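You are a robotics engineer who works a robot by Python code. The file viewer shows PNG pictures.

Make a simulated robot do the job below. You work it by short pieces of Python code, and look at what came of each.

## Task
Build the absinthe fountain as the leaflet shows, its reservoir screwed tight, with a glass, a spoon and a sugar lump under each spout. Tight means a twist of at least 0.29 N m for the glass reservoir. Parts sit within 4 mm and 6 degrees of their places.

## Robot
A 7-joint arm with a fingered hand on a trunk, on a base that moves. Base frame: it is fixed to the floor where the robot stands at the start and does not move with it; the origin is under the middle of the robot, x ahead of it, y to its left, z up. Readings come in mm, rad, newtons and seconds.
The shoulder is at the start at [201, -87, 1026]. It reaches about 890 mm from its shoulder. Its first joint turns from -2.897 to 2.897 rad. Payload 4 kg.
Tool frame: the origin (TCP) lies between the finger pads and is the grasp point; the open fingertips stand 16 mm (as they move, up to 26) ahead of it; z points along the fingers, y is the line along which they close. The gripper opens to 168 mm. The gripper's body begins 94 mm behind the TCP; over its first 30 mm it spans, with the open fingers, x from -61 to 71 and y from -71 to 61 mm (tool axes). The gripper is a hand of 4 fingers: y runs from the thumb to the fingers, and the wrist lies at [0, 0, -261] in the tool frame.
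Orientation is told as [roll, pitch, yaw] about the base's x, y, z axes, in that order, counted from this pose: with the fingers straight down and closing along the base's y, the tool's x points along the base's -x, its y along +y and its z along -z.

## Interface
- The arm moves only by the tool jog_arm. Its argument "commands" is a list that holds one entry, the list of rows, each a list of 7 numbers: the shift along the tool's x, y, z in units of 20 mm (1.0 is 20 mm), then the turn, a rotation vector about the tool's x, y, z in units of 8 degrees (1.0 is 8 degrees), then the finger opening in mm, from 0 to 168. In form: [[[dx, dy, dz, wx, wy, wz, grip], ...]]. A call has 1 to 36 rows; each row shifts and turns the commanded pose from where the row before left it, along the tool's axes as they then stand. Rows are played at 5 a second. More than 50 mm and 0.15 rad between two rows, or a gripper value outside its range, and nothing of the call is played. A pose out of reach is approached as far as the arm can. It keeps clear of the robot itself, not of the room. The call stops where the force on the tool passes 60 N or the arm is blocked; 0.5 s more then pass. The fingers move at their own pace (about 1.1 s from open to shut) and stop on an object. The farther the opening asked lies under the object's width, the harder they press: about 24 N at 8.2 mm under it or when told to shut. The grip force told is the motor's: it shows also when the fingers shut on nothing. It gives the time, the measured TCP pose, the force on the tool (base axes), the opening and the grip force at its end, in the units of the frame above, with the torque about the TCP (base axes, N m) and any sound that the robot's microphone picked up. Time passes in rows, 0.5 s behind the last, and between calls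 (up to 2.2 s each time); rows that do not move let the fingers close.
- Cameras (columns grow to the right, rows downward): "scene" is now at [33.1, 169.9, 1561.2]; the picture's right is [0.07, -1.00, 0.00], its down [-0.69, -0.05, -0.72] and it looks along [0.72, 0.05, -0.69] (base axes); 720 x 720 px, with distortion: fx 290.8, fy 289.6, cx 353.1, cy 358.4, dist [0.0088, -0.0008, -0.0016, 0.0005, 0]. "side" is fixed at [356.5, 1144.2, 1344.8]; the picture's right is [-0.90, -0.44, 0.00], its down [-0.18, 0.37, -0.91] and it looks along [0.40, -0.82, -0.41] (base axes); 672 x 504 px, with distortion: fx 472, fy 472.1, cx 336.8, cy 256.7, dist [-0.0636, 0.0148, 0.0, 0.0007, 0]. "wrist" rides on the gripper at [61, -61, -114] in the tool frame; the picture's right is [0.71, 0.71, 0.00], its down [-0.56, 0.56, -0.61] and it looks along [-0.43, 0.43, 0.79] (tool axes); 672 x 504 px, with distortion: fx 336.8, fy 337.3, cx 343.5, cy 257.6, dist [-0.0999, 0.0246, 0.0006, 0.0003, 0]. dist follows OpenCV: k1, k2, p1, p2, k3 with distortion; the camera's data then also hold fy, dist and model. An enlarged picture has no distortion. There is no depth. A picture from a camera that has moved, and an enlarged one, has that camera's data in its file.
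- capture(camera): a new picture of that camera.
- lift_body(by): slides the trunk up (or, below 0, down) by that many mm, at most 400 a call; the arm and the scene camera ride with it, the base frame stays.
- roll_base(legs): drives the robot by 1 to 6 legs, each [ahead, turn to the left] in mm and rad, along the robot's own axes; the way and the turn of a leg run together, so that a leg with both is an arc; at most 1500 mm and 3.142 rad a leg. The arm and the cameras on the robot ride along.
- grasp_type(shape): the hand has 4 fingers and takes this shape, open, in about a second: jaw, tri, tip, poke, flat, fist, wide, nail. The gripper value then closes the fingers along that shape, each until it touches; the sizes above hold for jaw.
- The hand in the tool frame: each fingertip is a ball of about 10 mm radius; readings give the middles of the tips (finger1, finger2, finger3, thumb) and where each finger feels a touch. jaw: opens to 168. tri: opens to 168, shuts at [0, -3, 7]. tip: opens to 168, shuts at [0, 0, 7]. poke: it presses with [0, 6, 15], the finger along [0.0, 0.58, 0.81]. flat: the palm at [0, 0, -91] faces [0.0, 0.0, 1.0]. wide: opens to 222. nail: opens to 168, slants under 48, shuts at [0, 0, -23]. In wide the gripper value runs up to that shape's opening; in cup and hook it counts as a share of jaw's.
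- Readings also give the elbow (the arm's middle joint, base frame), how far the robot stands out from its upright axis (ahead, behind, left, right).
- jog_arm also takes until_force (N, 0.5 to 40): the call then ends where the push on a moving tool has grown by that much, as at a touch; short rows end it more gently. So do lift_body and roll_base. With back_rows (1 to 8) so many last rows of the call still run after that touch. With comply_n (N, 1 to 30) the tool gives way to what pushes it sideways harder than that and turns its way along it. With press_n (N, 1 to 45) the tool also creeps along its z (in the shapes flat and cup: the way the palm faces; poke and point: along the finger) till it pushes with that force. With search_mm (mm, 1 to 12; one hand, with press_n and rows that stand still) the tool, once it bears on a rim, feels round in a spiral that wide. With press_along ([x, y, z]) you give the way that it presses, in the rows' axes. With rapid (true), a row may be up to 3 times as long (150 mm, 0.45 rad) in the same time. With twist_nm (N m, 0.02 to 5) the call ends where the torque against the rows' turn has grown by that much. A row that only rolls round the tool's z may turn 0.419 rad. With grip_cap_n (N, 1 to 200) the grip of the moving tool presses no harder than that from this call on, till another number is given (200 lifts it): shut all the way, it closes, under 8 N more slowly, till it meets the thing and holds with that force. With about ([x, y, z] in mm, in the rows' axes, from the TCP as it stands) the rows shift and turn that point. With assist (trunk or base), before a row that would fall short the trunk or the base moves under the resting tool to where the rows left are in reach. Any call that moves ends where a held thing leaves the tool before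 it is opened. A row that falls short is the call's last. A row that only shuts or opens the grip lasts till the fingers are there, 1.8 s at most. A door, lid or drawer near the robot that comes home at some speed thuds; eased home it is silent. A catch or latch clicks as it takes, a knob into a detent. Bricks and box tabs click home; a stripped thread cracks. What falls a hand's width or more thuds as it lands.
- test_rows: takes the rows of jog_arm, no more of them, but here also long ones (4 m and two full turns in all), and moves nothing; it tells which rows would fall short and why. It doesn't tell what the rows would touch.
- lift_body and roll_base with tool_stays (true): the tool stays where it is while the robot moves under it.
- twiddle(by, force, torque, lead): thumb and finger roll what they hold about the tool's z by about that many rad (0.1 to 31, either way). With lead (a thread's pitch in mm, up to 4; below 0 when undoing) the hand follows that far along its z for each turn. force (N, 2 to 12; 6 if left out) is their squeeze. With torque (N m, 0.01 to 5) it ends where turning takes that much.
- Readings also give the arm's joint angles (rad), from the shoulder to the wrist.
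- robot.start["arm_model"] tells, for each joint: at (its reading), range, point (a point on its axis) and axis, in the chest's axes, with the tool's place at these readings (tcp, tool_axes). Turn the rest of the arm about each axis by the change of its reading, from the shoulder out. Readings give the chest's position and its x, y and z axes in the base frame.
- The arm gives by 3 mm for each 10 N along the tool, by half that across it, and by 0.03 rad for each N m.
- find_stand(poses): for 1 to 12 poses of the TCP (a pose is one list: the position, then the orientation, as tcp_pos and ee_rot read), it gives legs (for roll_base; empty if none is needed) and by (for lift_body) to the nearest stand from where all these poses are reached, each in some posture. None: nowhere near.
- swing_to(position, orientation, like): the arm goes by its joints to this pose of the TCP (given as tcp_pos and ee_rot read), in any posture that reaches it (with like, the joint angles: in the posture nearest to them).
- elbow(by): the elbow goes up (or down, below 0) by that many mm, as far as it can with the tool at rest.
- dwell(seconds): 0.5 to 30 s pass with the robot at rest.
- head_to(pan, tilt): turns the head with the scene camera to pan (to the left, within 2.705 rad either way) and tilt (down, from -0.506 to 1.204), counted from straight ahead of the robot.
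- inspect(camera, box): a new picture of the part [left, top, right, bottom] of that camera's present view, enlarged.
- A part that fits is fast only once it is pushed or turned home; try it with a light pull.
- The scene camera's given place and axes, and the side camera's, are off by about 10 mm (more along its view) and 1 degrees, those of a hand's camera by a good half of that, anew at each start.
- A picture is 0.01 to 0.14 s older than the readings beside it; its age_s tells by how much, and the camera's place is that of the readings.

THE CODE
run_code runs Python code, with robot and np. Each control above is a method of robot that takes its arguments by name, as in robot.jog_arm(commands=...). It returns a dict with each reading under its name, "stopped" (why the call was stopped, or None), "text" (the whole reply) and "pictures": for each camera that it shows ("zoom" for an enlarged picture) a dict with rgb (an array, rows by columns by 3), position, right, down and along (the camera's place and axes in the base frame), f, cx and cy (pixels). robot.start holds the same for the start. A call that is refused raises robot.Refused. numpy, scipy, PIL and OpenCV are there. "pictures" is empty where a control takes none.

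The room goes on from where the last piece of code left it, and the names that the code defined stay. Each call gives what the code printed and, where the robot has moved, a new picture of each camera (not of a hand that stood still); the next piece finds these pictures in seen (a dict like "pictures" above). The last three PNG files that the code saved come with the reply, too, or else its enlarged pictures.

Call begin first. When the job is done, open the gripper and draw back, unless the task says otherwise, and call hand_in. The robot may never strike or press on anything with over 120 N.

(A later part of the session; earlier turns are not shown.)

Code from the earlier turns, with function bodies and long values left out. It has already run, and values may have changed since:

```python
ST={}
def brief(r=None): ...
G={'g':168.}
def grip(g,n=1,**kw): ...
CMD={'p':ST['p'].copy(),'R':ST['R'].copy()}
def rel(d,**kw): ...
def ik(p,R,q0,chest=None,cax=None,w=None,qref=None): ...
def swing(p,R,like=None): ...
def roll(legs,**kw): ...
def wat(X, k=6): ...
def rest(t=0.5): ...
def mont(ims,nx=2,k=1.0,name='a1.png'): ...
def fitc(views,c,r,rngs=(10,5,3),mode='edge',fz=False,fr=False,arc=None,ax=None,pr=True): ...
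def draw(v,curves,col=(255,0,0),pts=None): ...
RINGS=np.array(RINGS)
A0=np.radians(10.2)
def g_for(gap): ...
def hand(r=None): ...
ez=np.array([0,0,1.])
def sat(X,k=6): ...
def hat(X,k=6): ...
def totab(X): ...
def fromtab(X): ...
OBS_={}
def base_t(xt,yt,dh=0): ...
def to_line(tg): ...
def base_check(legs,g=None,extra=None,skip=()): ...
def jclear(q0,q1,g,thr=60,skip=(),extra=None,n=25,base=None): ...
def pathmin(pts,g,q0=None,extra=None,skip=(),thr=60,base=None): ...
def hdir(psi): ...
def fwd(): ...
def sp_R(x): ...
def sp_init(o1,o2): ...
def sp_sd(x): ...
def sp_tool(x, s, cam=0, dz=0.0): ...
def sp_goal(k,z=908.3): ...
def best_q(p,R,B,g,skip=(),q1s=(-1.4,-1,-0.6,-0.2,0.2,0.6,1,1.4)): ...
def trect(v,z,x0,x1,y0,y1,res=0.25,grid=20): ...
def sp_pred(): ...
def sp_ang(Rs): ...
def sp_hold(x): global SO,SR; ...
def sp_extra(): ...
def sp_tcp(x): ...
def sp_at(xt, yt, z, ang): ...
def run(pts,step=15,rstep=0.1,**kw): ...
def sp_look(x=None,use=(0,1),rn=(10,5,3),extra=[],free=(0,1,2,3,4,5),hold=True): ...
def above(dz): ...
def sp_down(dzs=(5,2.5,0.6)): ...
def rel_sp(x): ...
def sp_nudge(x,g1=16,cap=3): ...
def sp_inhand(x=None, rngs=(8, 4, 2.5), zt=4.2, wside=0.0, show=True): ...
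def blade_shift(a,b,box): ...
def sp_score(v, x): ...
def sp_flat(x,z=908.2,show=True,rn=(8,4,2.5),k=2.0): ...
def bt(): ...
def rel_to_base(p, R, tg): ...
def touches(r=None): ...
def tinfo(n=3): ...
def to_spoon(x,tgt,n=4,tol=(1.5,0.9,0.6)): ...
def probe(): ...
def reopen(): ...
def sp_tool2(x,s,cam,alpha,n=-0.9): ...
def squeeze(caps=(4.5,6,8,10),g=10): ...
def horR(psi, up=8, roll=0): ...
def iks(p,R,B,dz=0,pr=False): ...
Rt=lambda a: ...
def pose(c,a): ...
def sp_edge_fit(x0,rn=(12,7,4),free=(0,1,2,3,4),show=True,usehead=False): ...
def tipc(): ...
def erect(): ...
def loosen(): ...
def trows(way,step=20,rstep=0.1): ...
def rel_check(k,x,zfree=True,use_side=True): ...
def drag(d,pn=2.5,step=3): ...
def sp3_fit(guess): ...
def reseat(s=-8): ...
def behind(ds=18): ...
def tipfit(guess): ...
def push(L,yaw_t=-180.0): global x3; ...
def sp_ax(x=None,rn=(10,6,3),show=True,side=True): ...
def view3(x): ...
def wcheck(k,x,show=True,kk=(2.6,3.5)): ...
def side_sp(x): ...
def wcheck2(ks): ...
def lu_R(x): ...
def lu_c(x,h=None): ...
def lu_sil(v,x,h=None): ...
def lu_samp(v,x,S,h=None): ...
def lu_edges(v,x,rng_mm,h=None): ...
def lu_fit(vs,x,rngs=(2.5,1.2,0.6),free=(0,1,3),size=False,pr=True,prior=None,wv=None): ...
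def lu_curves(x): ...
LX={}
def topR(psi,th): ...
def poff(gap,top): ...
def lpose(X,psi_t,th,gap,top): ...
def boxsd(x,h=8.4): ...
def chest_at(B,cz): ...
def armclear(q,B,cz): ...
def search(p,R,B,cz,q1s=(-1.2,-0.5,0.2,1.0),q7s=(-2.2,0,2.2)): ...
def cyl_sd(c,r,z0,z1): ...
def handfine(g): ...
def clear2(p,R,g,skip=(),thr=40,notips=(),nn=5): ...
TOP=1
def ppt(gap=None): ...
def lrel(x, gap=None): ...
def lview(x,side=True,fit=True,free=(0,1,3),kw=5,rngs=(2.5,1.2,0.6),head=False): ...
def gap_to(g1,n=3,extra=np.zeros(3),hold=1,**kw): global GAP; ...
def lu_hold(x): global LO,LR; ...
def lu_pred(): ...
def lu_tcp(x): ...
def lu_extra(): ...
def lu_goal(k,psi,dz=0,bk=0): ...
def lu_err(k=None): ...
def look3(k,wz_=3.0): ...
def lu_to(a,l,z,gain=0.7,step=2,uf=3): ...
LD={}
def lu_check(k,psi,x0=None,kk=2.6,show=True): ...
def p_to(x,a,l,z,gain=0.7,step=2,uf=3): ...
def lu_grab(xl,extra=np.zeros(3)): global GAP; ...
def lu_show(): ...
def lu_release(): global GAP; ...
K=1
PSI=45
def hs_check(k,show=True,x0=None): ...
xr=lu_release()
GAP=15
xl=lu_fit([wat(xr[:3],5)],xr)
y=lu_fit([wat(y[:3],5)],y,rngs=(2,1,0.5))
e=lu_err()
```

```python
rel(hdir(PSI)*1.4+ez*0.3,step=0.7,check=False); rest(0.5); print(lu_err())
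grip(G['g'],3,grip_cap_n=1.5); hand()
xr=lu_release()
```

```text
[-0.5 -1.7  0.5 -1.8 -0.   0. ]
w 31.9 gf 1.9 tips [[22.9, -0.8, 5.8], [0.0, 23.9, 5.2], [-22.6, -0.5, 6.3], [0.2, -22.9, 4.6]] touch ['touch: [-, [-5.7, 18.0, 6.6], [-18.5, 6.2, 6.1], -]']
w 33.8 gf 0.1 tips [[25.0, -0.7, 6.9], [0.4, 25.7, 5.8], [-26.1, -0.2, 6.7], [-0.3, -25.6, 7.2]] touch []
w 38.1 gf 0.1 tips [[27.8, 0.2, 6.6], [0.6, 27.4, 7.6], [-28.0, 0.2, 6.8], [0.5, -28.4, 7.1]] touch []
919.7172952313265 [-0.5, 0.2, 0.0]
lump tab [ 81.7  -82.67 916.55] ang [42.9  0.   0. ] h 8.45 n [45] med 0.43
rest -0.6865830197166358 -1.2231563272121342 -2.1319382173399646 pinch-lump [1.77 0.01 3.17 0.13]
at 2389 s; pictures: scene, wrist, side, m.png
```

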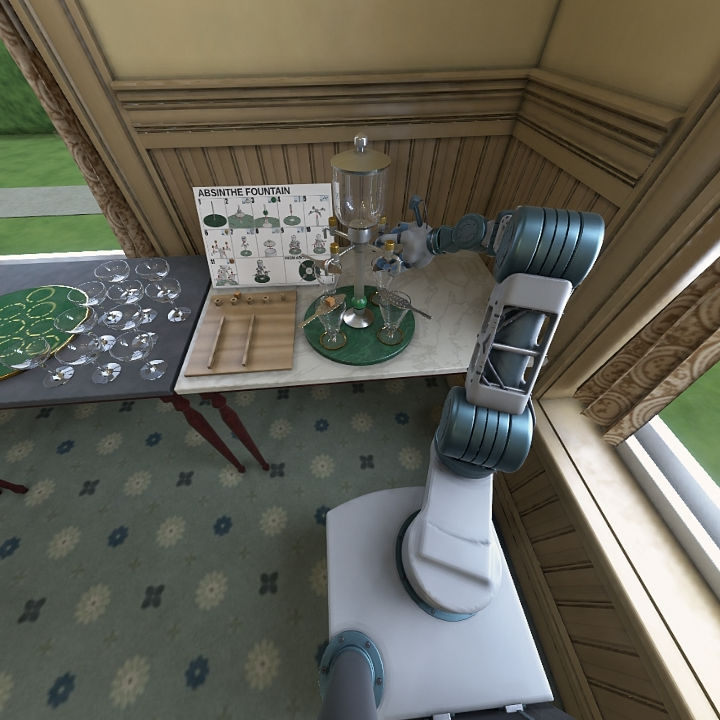

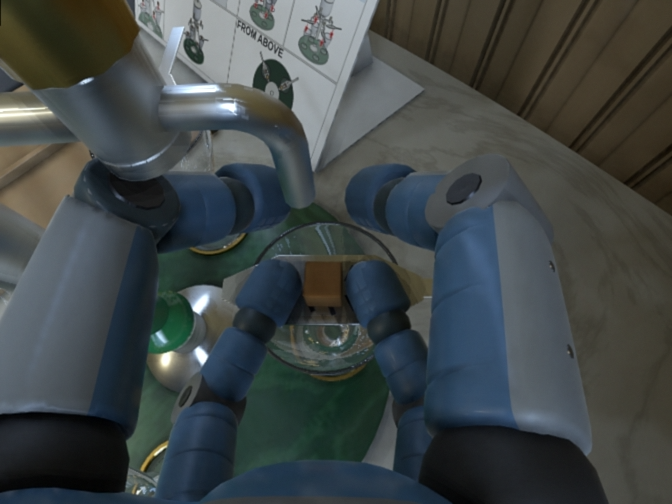

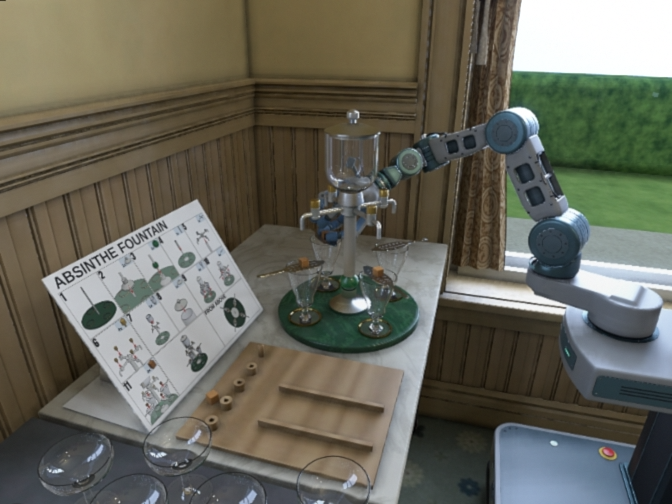

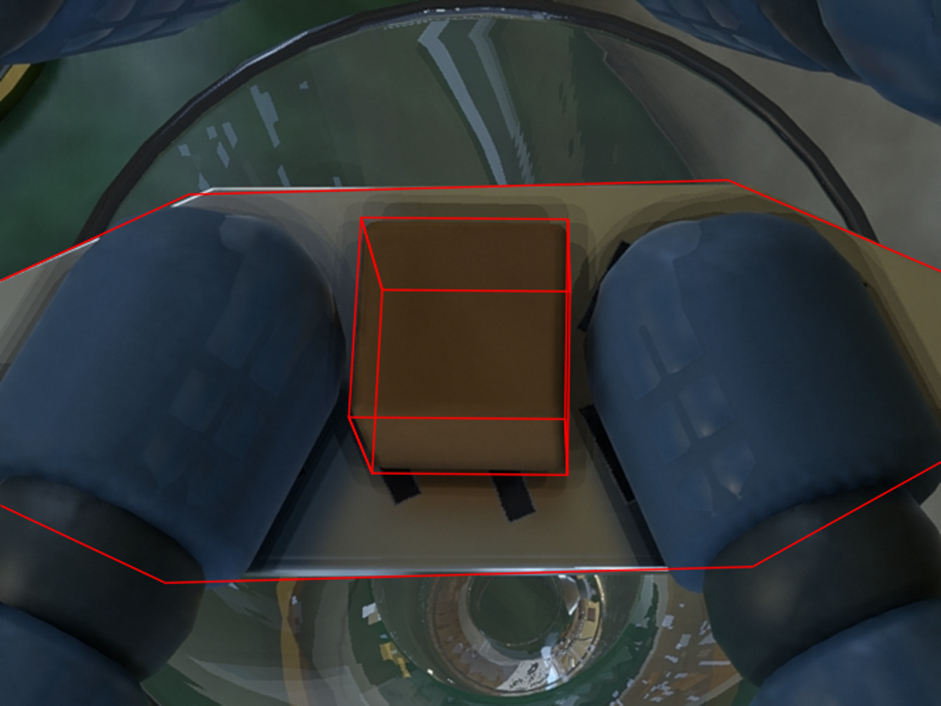

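```python
rel(ez*1.8-hdir(PSI)*1.0,step=1,check=False); print(ppt()[2])
rel(-hdir(PSI)*17+ez*1.5,step=2,check=False,until_force=3); print(touches(),ST['force'])
rel(-hdir(PSI)*30+ez*6,step=4,check=False); gap_to(45,3,extra=-hdir(PSI)*8+ez*3); rest(0.6)
LD[1]=lu_check(1,PSI,xr); OBS_['L1']=boxsd(LD[1].copy())
vr=wat(RINGS[1][:3],4); rg=fitc([vr],RINGS[1][:3],35.2,rngs=(14,7,3),mode='gold',fz=True,fr=True,pr=False); print('wrist ring',(sp_R(sp_goal(1)).T@(rg[:3]-np.r_[sp_goal(1)[:2],RINGS[1][2]])).round(1))
```

```text
923.4172952313265
[None, None, None, None] [0.7, -0.4, -0.4]
1 spoon [ 2.9 -1.5] yaw -1.5 rim [ 2.8 -2.2] lump [ 2.2 -2.4] yaw -2.0
wrist ring [-0.  -1.1  0. ]
at 2396 s; pictures: scene, wrist, side, m.png
```

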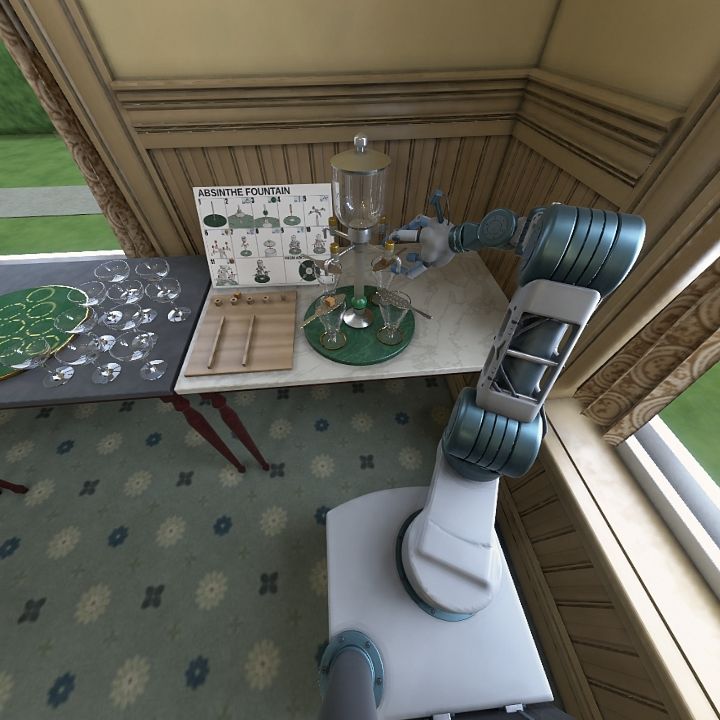

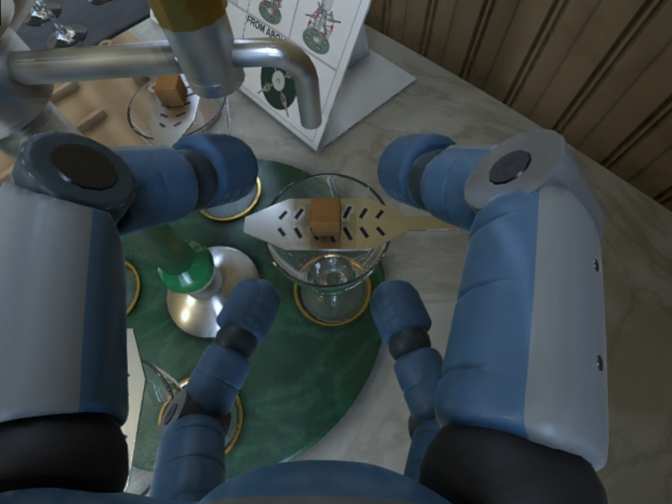

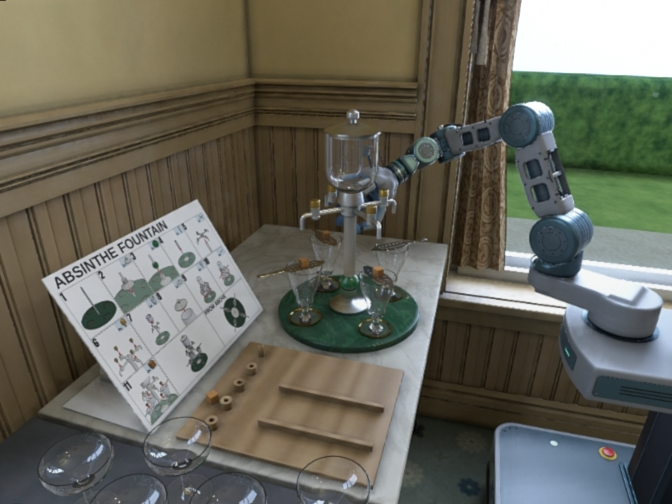

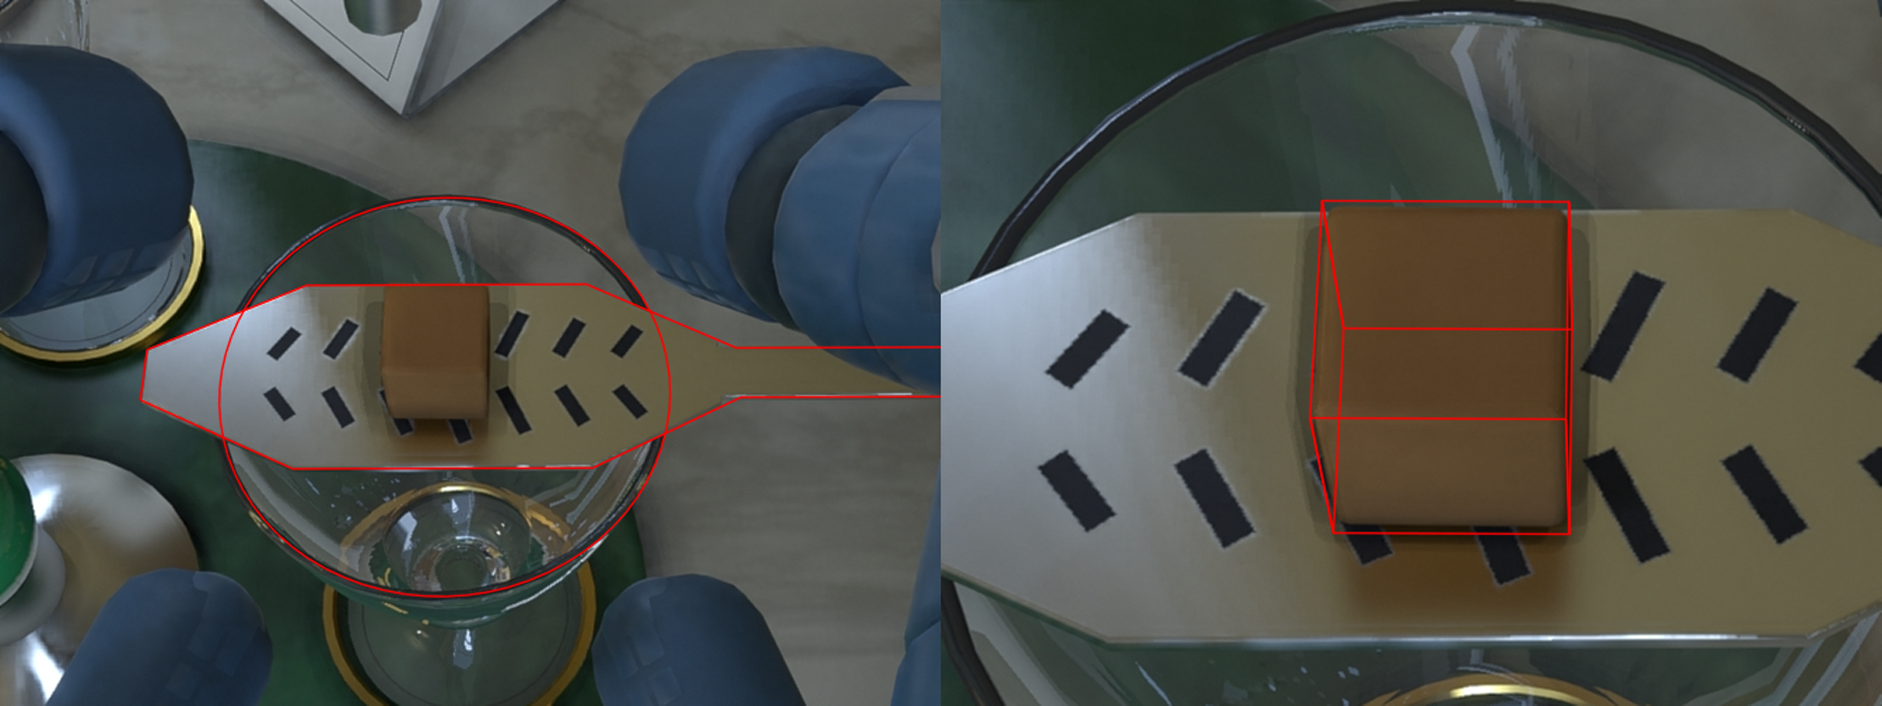

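```python
rel(-hdir(PSI)*50+ez*25,step=12,check=False)
vh=hat(LX[2][:3],6); vs=sat(LX[2][:3],6); x=LX[2].copy(); x[:3]=fromtab([147.8,382.1,778.3])
LX[2]=lu_fit([vs,vh],x,rngs=(4,2,1)); OBS_['lump2']=boxsd(LX[2].copy())
mont([trect(vh,786,-170,180,170,480,res=0.7,grid=20),draw(vs,lu_curves(LX[2]))],2,1.4,'m.png')
pFR=lpose(sp_goal(0,920.7)[:3],45,42,15,1); pFR2=lpose(sp_goal(0,940)[:3]-hdir(45)*80,45,42,15,1)
p2k=lpose(np.r_[LX[2][:2],782.7],-26.5,42,15,1)
for xt,yt in ((-560,200),(-620,200),(-700,200),(-560,260),(-640,260),(-720,260)):
    B=base_t(xt,yt); print(xt,yt)
    for nm,P_ in (('FR',pFR),('FRpre',pFR2),('l2',p2k)): print('    ',nm,search(*P_,B,953,q1s=(-1.0,0,0.6,1.1),q7s=(2.2,)))
```

```text
lump tab [147.62 382.14 778.3 ] ang [-28.2   0.    0. ] h 8.45 n [54, 54] med 0.81
-560 200
     FR (73, 0.13, (189, 'table:link1'), [1.11, -0.05, 0.28, 1.72, -1.34, 0.85, 1.7])
     FRpre None
     l2 (73, 0.13, (75, 'coupes:j5'), [-1.0, 0.63, 0.65, 1.61, 0.54, 0.29, 2.87])
-620 200
     FR (75, 0.15, (200, ''), [1.11, -0.19, 0.44, 1.47, -1.32, 0.82, 1.85])
     FRpre None
     l2 (86, 0.26, (66, 'coupes:j5'), [-1.0, 0.68, 0.87, 1.21, 0.55, 0.43, 2.74])
-700 200
     FR None
     FRpre None
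     l2 (81, 0.4, (41, 'coupes:j5'), [-0.2, -0.35, 1.28, 0.44, 0.89, 0.75, 2.52])
-560 260
     FR None
     FRpre None
     l2 (81, 0.21, (78, 'coupes:j5'), [-1.0, 0.79, 0.6, 1.69, 0.44, 0.22, 2.79])
-640 260
     FR None
     FRpre None
     l2 (94, 0.34, (65, 'coupes:j5'), [-1.0, 0.82, 0.89, 1.15, 0.46, 0.43, 2.66])
-720 260
     FR None
     FRpre None
     l2 (86, 0.44, (42, 'coupes:j5'), [-0.02, -0.45, 1.26, 0.47, 0.82, 0.74, 2.53])
at 2398 s; pictures: scene, wrist, side, m.png
```

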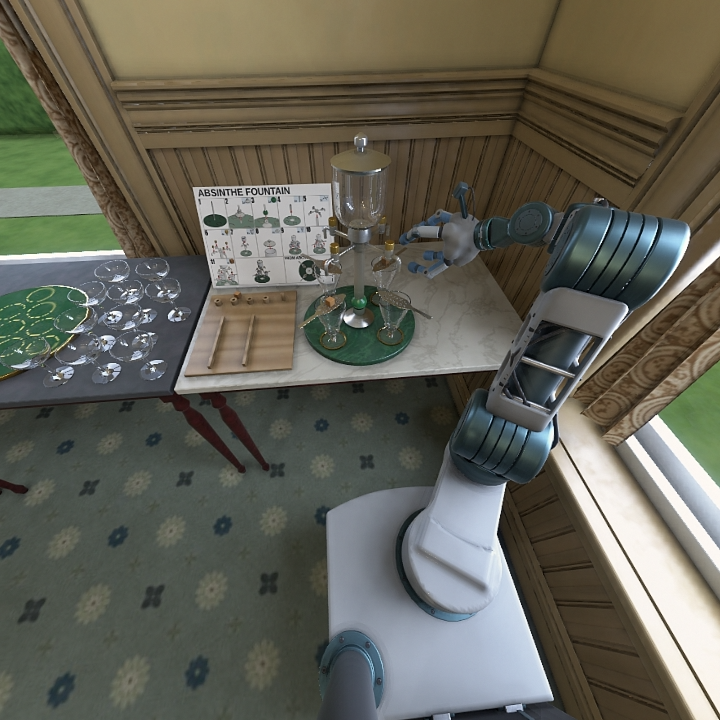

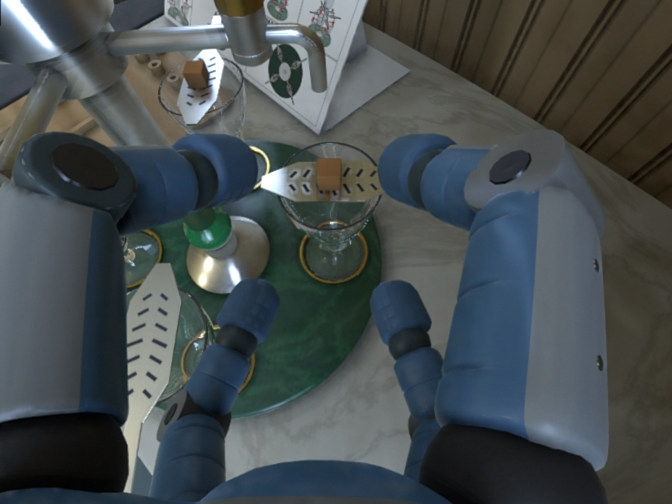

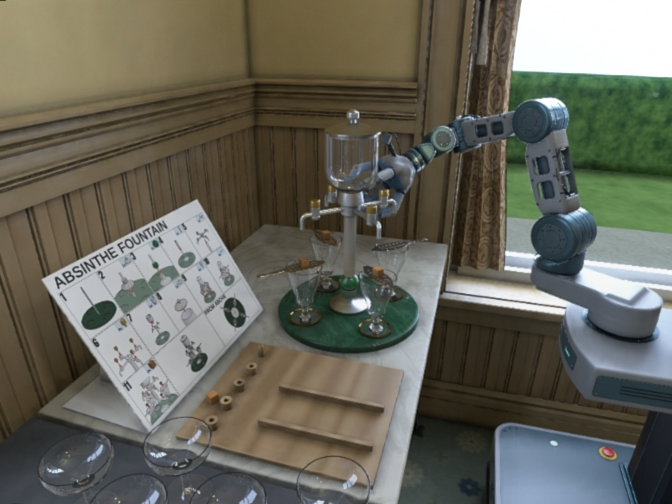

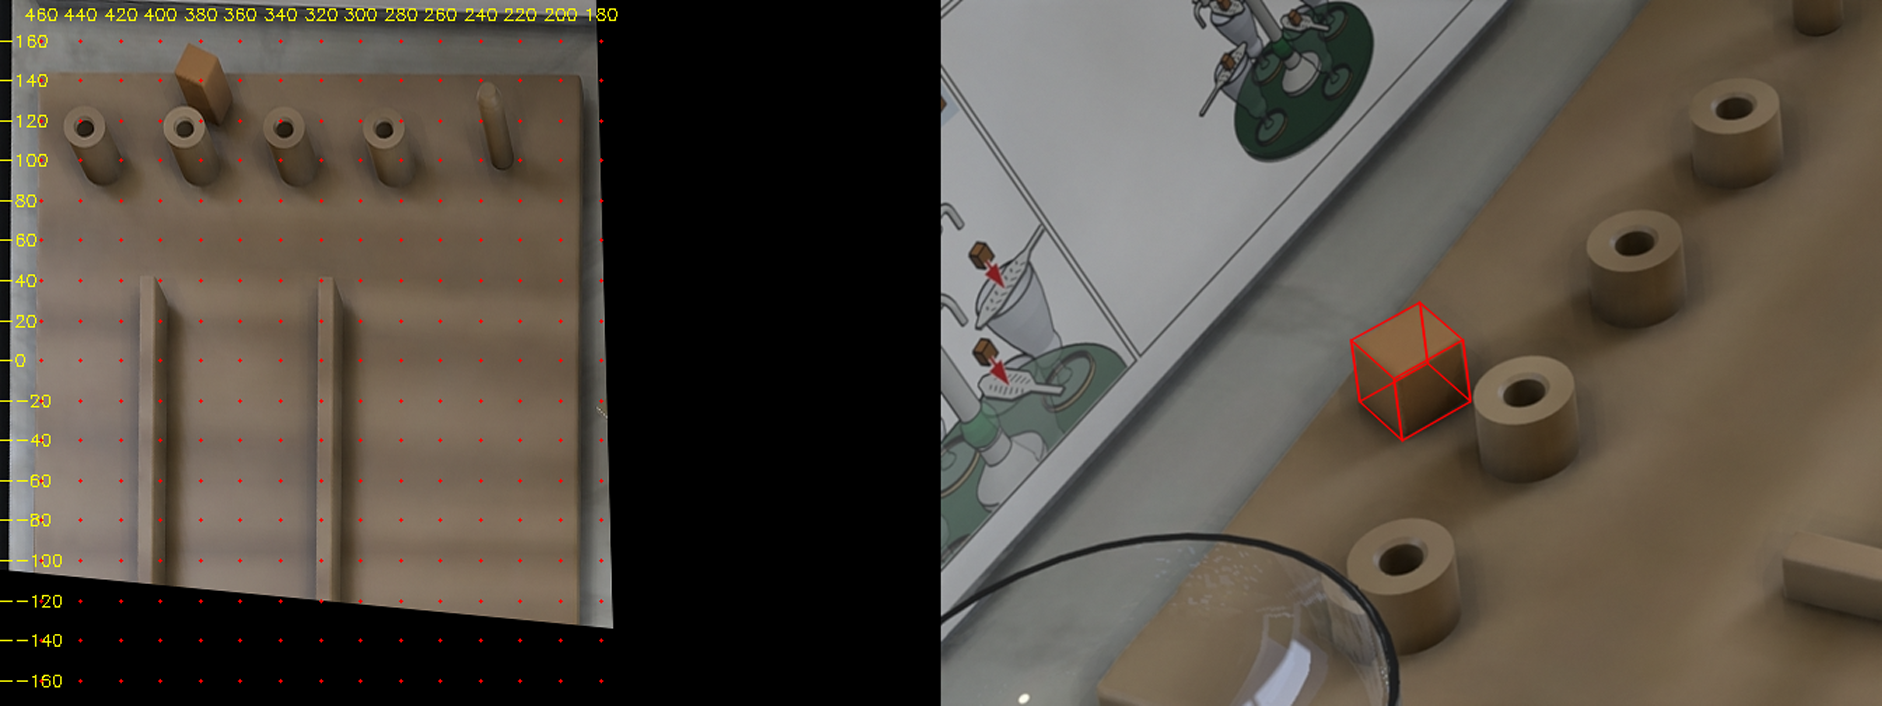

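```python
for i,y_ in enumerate((288,338,387.5,437.5)): OBS_['hold%d'%i]=cyl_sd(fromtab([116,y_,0]),10.3,760,786.3)
for th in (38,41,44):
    for bk in (-1,1):
        p,R=lpose(np.r_[LX[2][:2],782.7]-hdir(-27)*bk,-27,th,22,1); p2,_=lpose(np.r_[LX[2][:2],782.7]-hdir(-27)*bk,-27,th,15,1)
        print(th,bk,clear2(p,R,g_for(22),skip=('lump2',),notips=('tray',),thr=40,nn=4),clear2(p2,R,g_for(15),skip=('lump2',),notips=('tray',),thr=12,nn=3))
    p,R=lpose(sp_goal(0,923.7)[:3],45,th,21,1); print('    place',clear2(p,R,g_for(21),thr=35)[2:])
gap_to(22,3,grip_cap_n=4)
pt,Rt=lpose(fromtab([-110,-215,990]),25,50,GAP,1)
w=[(ST['p'],ST['R']),(ST['p']+ez*40-hdir(PSI)*20,ST['R']),(pt,Rt)]; print(pathmin(w,G['g'],thr=100))
run(w[1:],step=16); brief()
lg=[[-400,0]]
if base_check(lg): roll(lg)
print(bt())
```

```text
38 -1 [(3.5, 'hold2', 'f1'), (4.0, 'hold3', 'f2'), (5.6, 'hold1', 'f1'), (11.4, 'table', 't1')] [(1.0, 'hold2', 'f1'), (3.1, 'hold3', 'f2'), (8.5, 'hold1', 'f1')]
38 1 [(2.5, 'hold2', 'f1'), (3.4, 'hold3', 'f2'), (6.3, 'hold1', 'f1'), (11.4, 'table', 't1')] [(-0.2, 'hold2', 'f1'), (2.5, 'hold3', 'f2'), (9.1, 'hold1', 'f1')]
    place [(17.4, 'spider', 'k3'), (18.7, 'taps', 'k3'), (21.0, 'res', 'cam')]
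41 -1 [(1.8, 'hold3', 'f2'), (3.0, 'hold2', 'f1'), (5.5, 'hold1', 'f1'), (11.4, 'table', 't1')] [(0.4, 'hold2', 'f1'), (0.8, 'hold3', 'f2'), (8.4, 'hold1', 'f1')]
41 1 [(1.2, 'hold3', 'f2'), (1.9, 'hold2', 'f1'), (6.2, 'hold1', 'f1'), (11.4, 'table', 't1')] [(-0.7, 'hold2', 'f1'), (0.3, 'hold3', 'f2'), (9.0, 'hold1', 'f1')]
    place [(18.2, 'spider', 'k3'), (19.4, 'taps', 'k3'), (24.0, 'kk3', 'cam')]
44 -1 [(-0.5, 'hold3', 'k2'), (2.5, 'hold2', 'f1'), (5.4, 'hold1', 'f1'), (11.4, 'table', 't1')] [(-1.5, 'hold3', 'k2'), (-0.2, 'hold2', 'f1'), (8.3, 'hold1', 'f1')]
44 1 [(-1.0, 'hold3', 'f2'), (1.5, 'hold2', 'f1'), (6.1, 'hold1', 'f1'), (11.4, 'table', 't1')] [(-1.9, 'hold3', 'f2'), (-1.2, 'hold2', 'f1'), (9.0, 'hold1', 'f1')]
    place [(18.9, 'spider', 'k3'), (20.1, 'taps', 'k0'), (27.6, 'kk3', 'cam')]
([(55.6, 'spider', 'k3'), (56.4, 'G0', 'k2'), (56.4, 'taps', 'k3'), (56.7, 'kk3', 'k3'), (67.3, 'S0', 'k2'), (73.7, 'G1', 't2'), (74.1, 'kk0', 't3'), (82.6, 'res', 'k3'), (89.7, 'L1', 't2'), (89.9, 'S1', 't2'), (97.8, 'wallR', 'j5')], np.float64(0.0), array([ 0.69,  0.13, -0.26,  2.13, -1.05,  0.58,  2.02]))
t 2402.2 tcp [ 696.9   21.3 1009.9] rot [-0.705, 0.571, 2.752] F [ 0.2 -0.3  0.6] M [-0.03, 0.01, 0.03] w 39.0 gf 0.0 q [0.68, 0.13, -0.26, 2.12, -1.05, 0.57, 2.02] 
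base ymin -345 xmin -1329 leg 232 [(78.6, 'S0', 't2')] end [-1067.56   -74.89] -0.005
base [-270.1, -18.3, 0.187]
[-1062.27   -78.94     0.  ]
at 2405 s; pictures: scene, wrist, side
```

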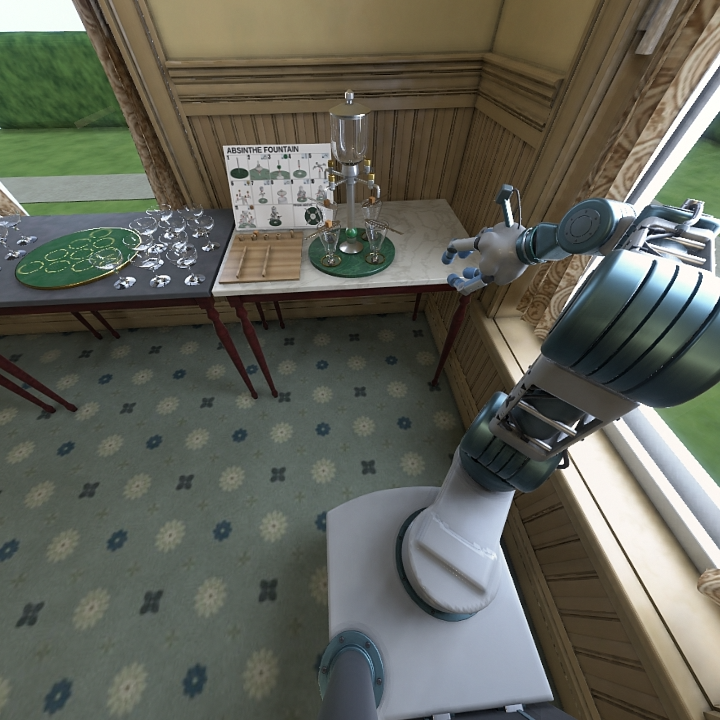

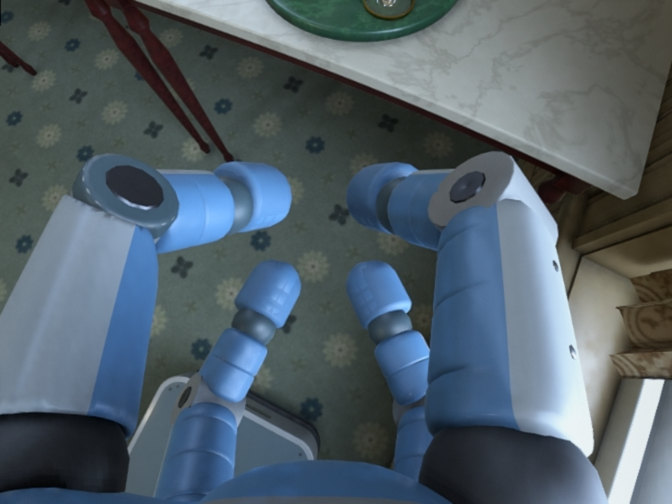

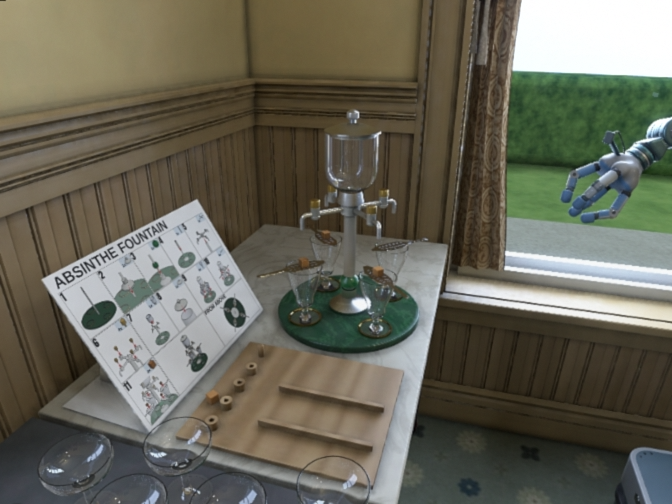

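```python
b=bt(); h=ST['robot x, y, heading'][2]-A0; an=np.radians(80)
lg=[[0,an-h],[(400-b[1])/np.sin(an),0],[0,-an]]
ok=base_check(lg); print(ok)
if ok: roll(lg); print(bt(),ST['robot x, y, heading'][2]-A0)
TH=37; I=2; PP=-27.0
BT=base_t(-620,400)
pk,Rk_=lpose(np.r_[LX[I][:2],782.7]+hdir(PP)*1.2,PP,TH,GAP,TOP)
print(search(pk,Rk_,BT,953,q1s=(-0.6,),q7s=(2.2,)))
pp_=pk+ez*170-hdir(0)*110
s_=search(pp_,Rk_,BT,953,q1s=(-0.6,),q7s=(2.2,)); print(s_)
pn,Rn=rel_to_base(pp_,Rk_,BT); print(totab(pn))
qn,e=ik(pn,Rn,s_[3],w=[10,1,0,0,1,0,0]); print(qn,e,ST['joint angles'])
jclear(ST['joint angles'],qn,G['g'],thr=200)
```

```text
base ymin -452 xmin -1435 leg 419 [] end [-977.82  400.  ] 0.0
True
base [-275.1, 460.9, 0.219]
[-982.33  393.58    0.  ] 0.04097641629657839
(101, 0.41, (92, 'coupes:j5'), [-0.6, 0.66, 0.66, 1.5, 0.26, 0.36, 2.6])
(110, 0.52, (174, 'coupes:shoulder'), [-0.6, 0.67, 0.06, 1.75, 0.31, 0.7, 2.48])
[-312.46  397.13  970.57]
[-0.6   0.67  0.06  1.76  0.31  0.69  2.48] 1.8530270334248959e-06 [0.682, 0.129, -0.253, 2.119, -1.054, 0.576, 2.025]
jclear [(160.0, 'coupes', 't3', np.float64(1.0)), (199.9, 'S3', 't0', np.float64(0.5))]
at 2415 s; pictures: scene, wrist, side
```

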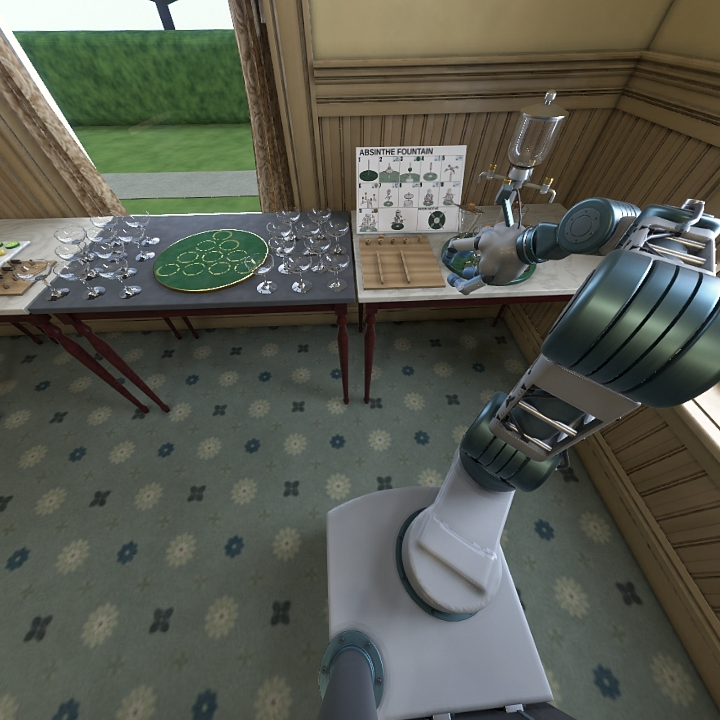

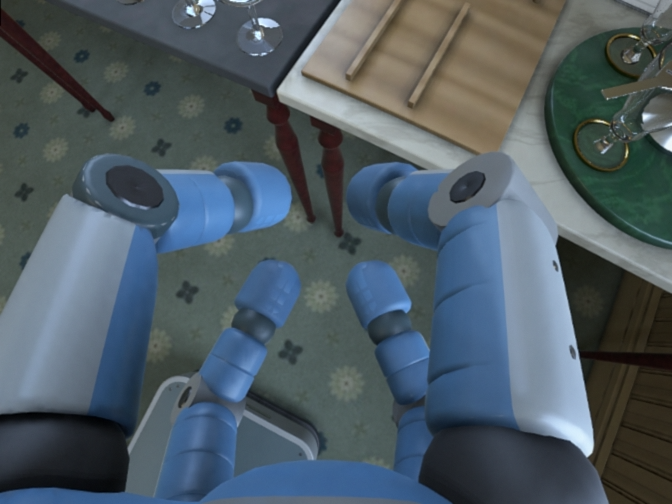

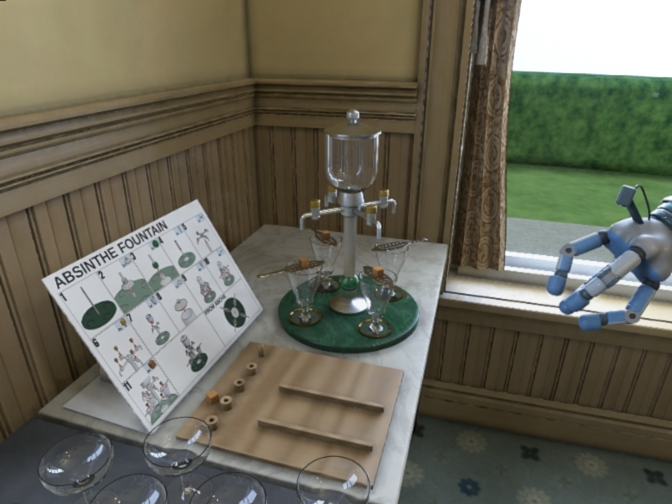

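```python
swing(pn,Rn,like=qn); brief()
lg=to_line(BT)
if base_check(lg): roll(lg)
print(bt(),totab(ST['p']))
w=[(ST['p'],ST['R']),(pk+ez*100-hdir(PP)*20,Rk_),(pk+ez*26,Rk_)]
pm_=pathmin(w,G['g'],thr=70); print(pm_)
if pm_[0][0][0]>8 and pm_[1]<1:
    run(w[1:],step=14,rstep=0.07); rest(0.5); brief()
    xl=lview(LX[I])
```

```text
t 2417.1 tcp [384.3 583.5 970.1] rot [-0.488, 0.442, 1.994] F [ 0.3  0.5 -0.4] M [0.0, 0.0, -0.02] w 39.0 gf 0.2 q [-0.59, 0.65, 0.06, 1.76, 0.31, 0.7, 2.48] 
base ymin 116 xmin -1254 leg 170 [] end [-620.  400.] 0.0
base [77.5, 532.6, 0.168]
[-622.6  401.7    0. ] [ 43.93 371.19 971.3 ]
([(14.0, 'lump2', 't1'), (21.2, 'hold2', 'f1'), (22.0, 'hold1', 'f1'), (27.7, 'tray', 't1'), (28.8, 'leaflet', 't3'), (29.5, 'hold3', 'f2'), (37.4, 'table', 't1'), (54.1, 'coupes', 'palm'), (60.8, 'hold0', 'f1'), (63.0, 'railL', 'k1'), (68.8, 'railR', 'k1')], np.float64(0.0), array([-0.51,  0.52,  0.6 ,  1.5 ,  0.29,  0.42,  2.6 ]))
t 2424.2 tcp [851.8 646.9 825.1] rot [-0.483, 0.441, 1.956] F [-1.4  0.2  0.3] M [0.01, -0.04, 0.0] w 39.0 gf 0.0 q [-0.5, 0.51, 0.6, 1.51, 0.3, 0.42, 2.6] 
lump tab [147.35 382.63 778.3 ] ang [-25.6   0.    0. ] h 8.45 n [54] med 0.28
pinch-lump [ 1.37  0.56 28.98 -1.71]
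at 2424 s; pictures: scene, wrist, side, m.png
```

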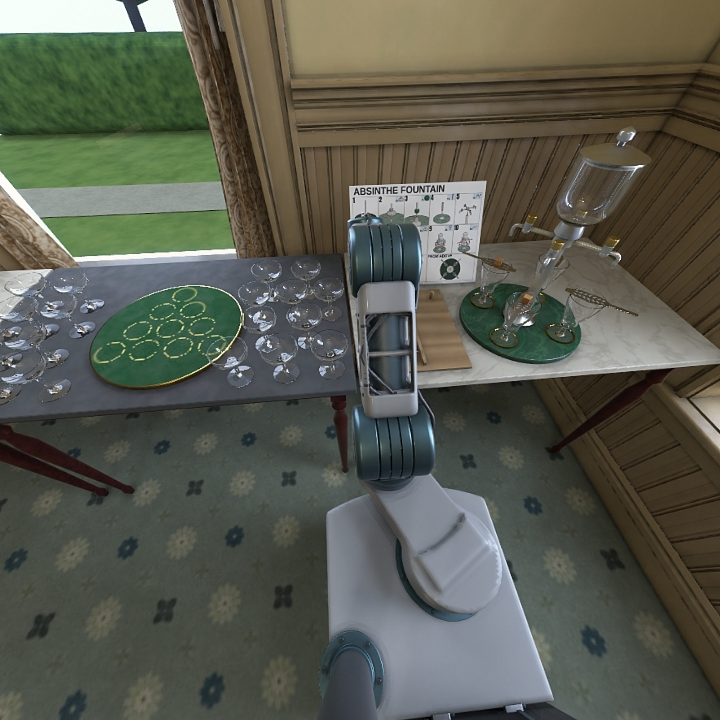

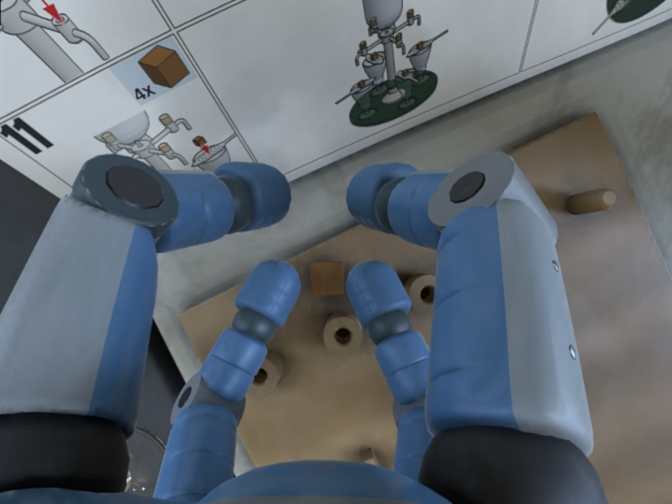

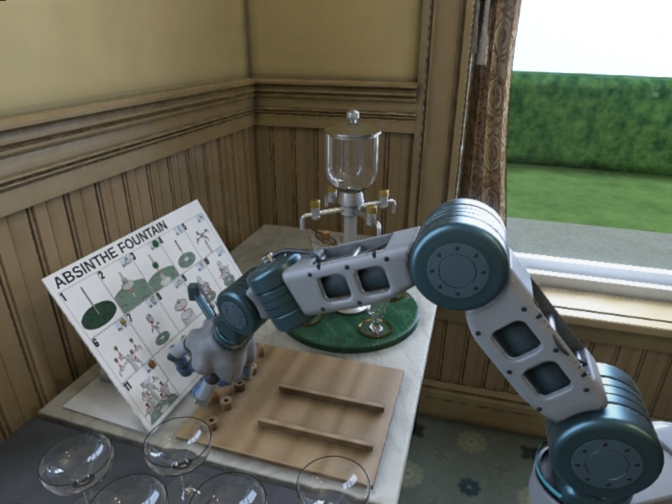

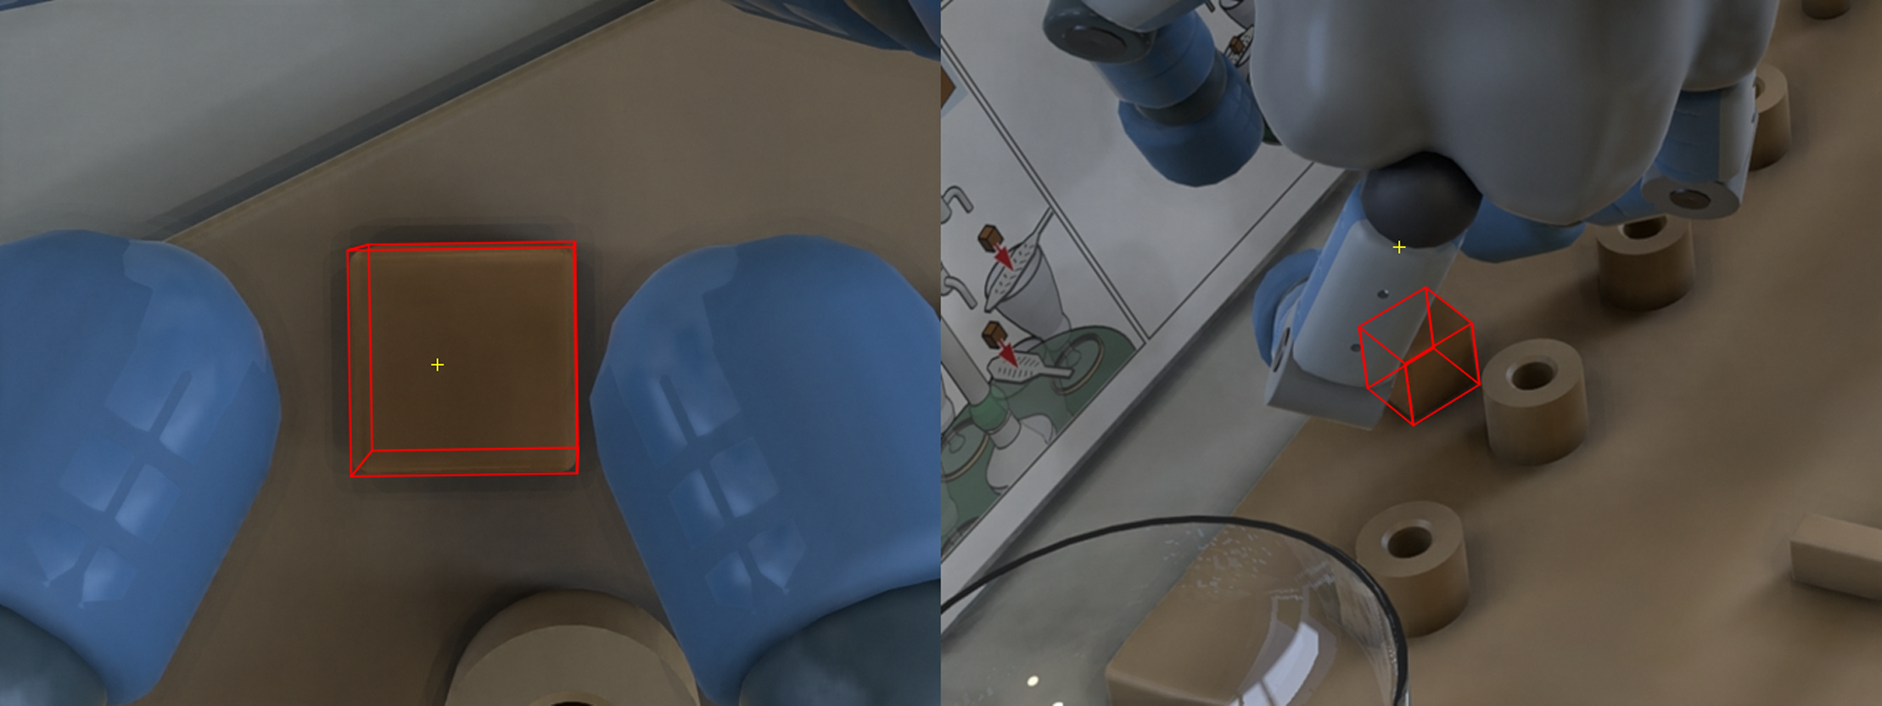

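```python
print(clear2(ST['p']-ez*24.4,ST['R'],g_for(GAP),skip=('lump2',),thr=25,nn=8))
p_to(xl,1.2,0,18,gain=0.8,step=3)
xl=lu_fit([wat(xl[:3],5)],xl)
p_to(xl,1.2,0,7.5)
xl=lu_fit([wat(xl[:3],5)],xl)
p_to(xl,1.2,0,4.6,step=1)
xl=lview(xl); print((CMD['p']+CMD['R']@poff(GAP,TOP))[2])
```

```text
[(1.8, 'tray', 't2'), (3.2, 'hold2', 'f1'), (4.9, 'hold3', 'f2'), (6.5, 'hold1', 'f1'), (11.5, 'table', 't2'), (15.0, 'leaflet', 't3')]
[ 0.4  -0.63 19.95 -1.65] [0.7, 0.2, 0.0] [False, False, False, False]
lump tab [147.51 382.96 778.3 ] ang [-25.6   0.    0. ] h 8.45 n [54] med 0.33
[ 0.34  0.23  5.65 -1.56] [0.1, 0.6, 0.5] [False, False, False, False]
lump tab [146.14 382.46 778.3 ] ang [-25.9   0.    0. ] h 8.45 n [54] med 0.65
[ 3.48  1.13  4.55 -1.27] [0.1, 0.1, 0.2] [False, False, False, False]
lump tab [148.43 381.82 778.3 ] ang [-26.9   0.    0. ] h 8.45 n [50] med 0.65
pinch-lump [ 1.15  0.65  4.55 -0.33]
784.5349999999995
at 2429 s; pictures: scene, wrist, side, m.png
```

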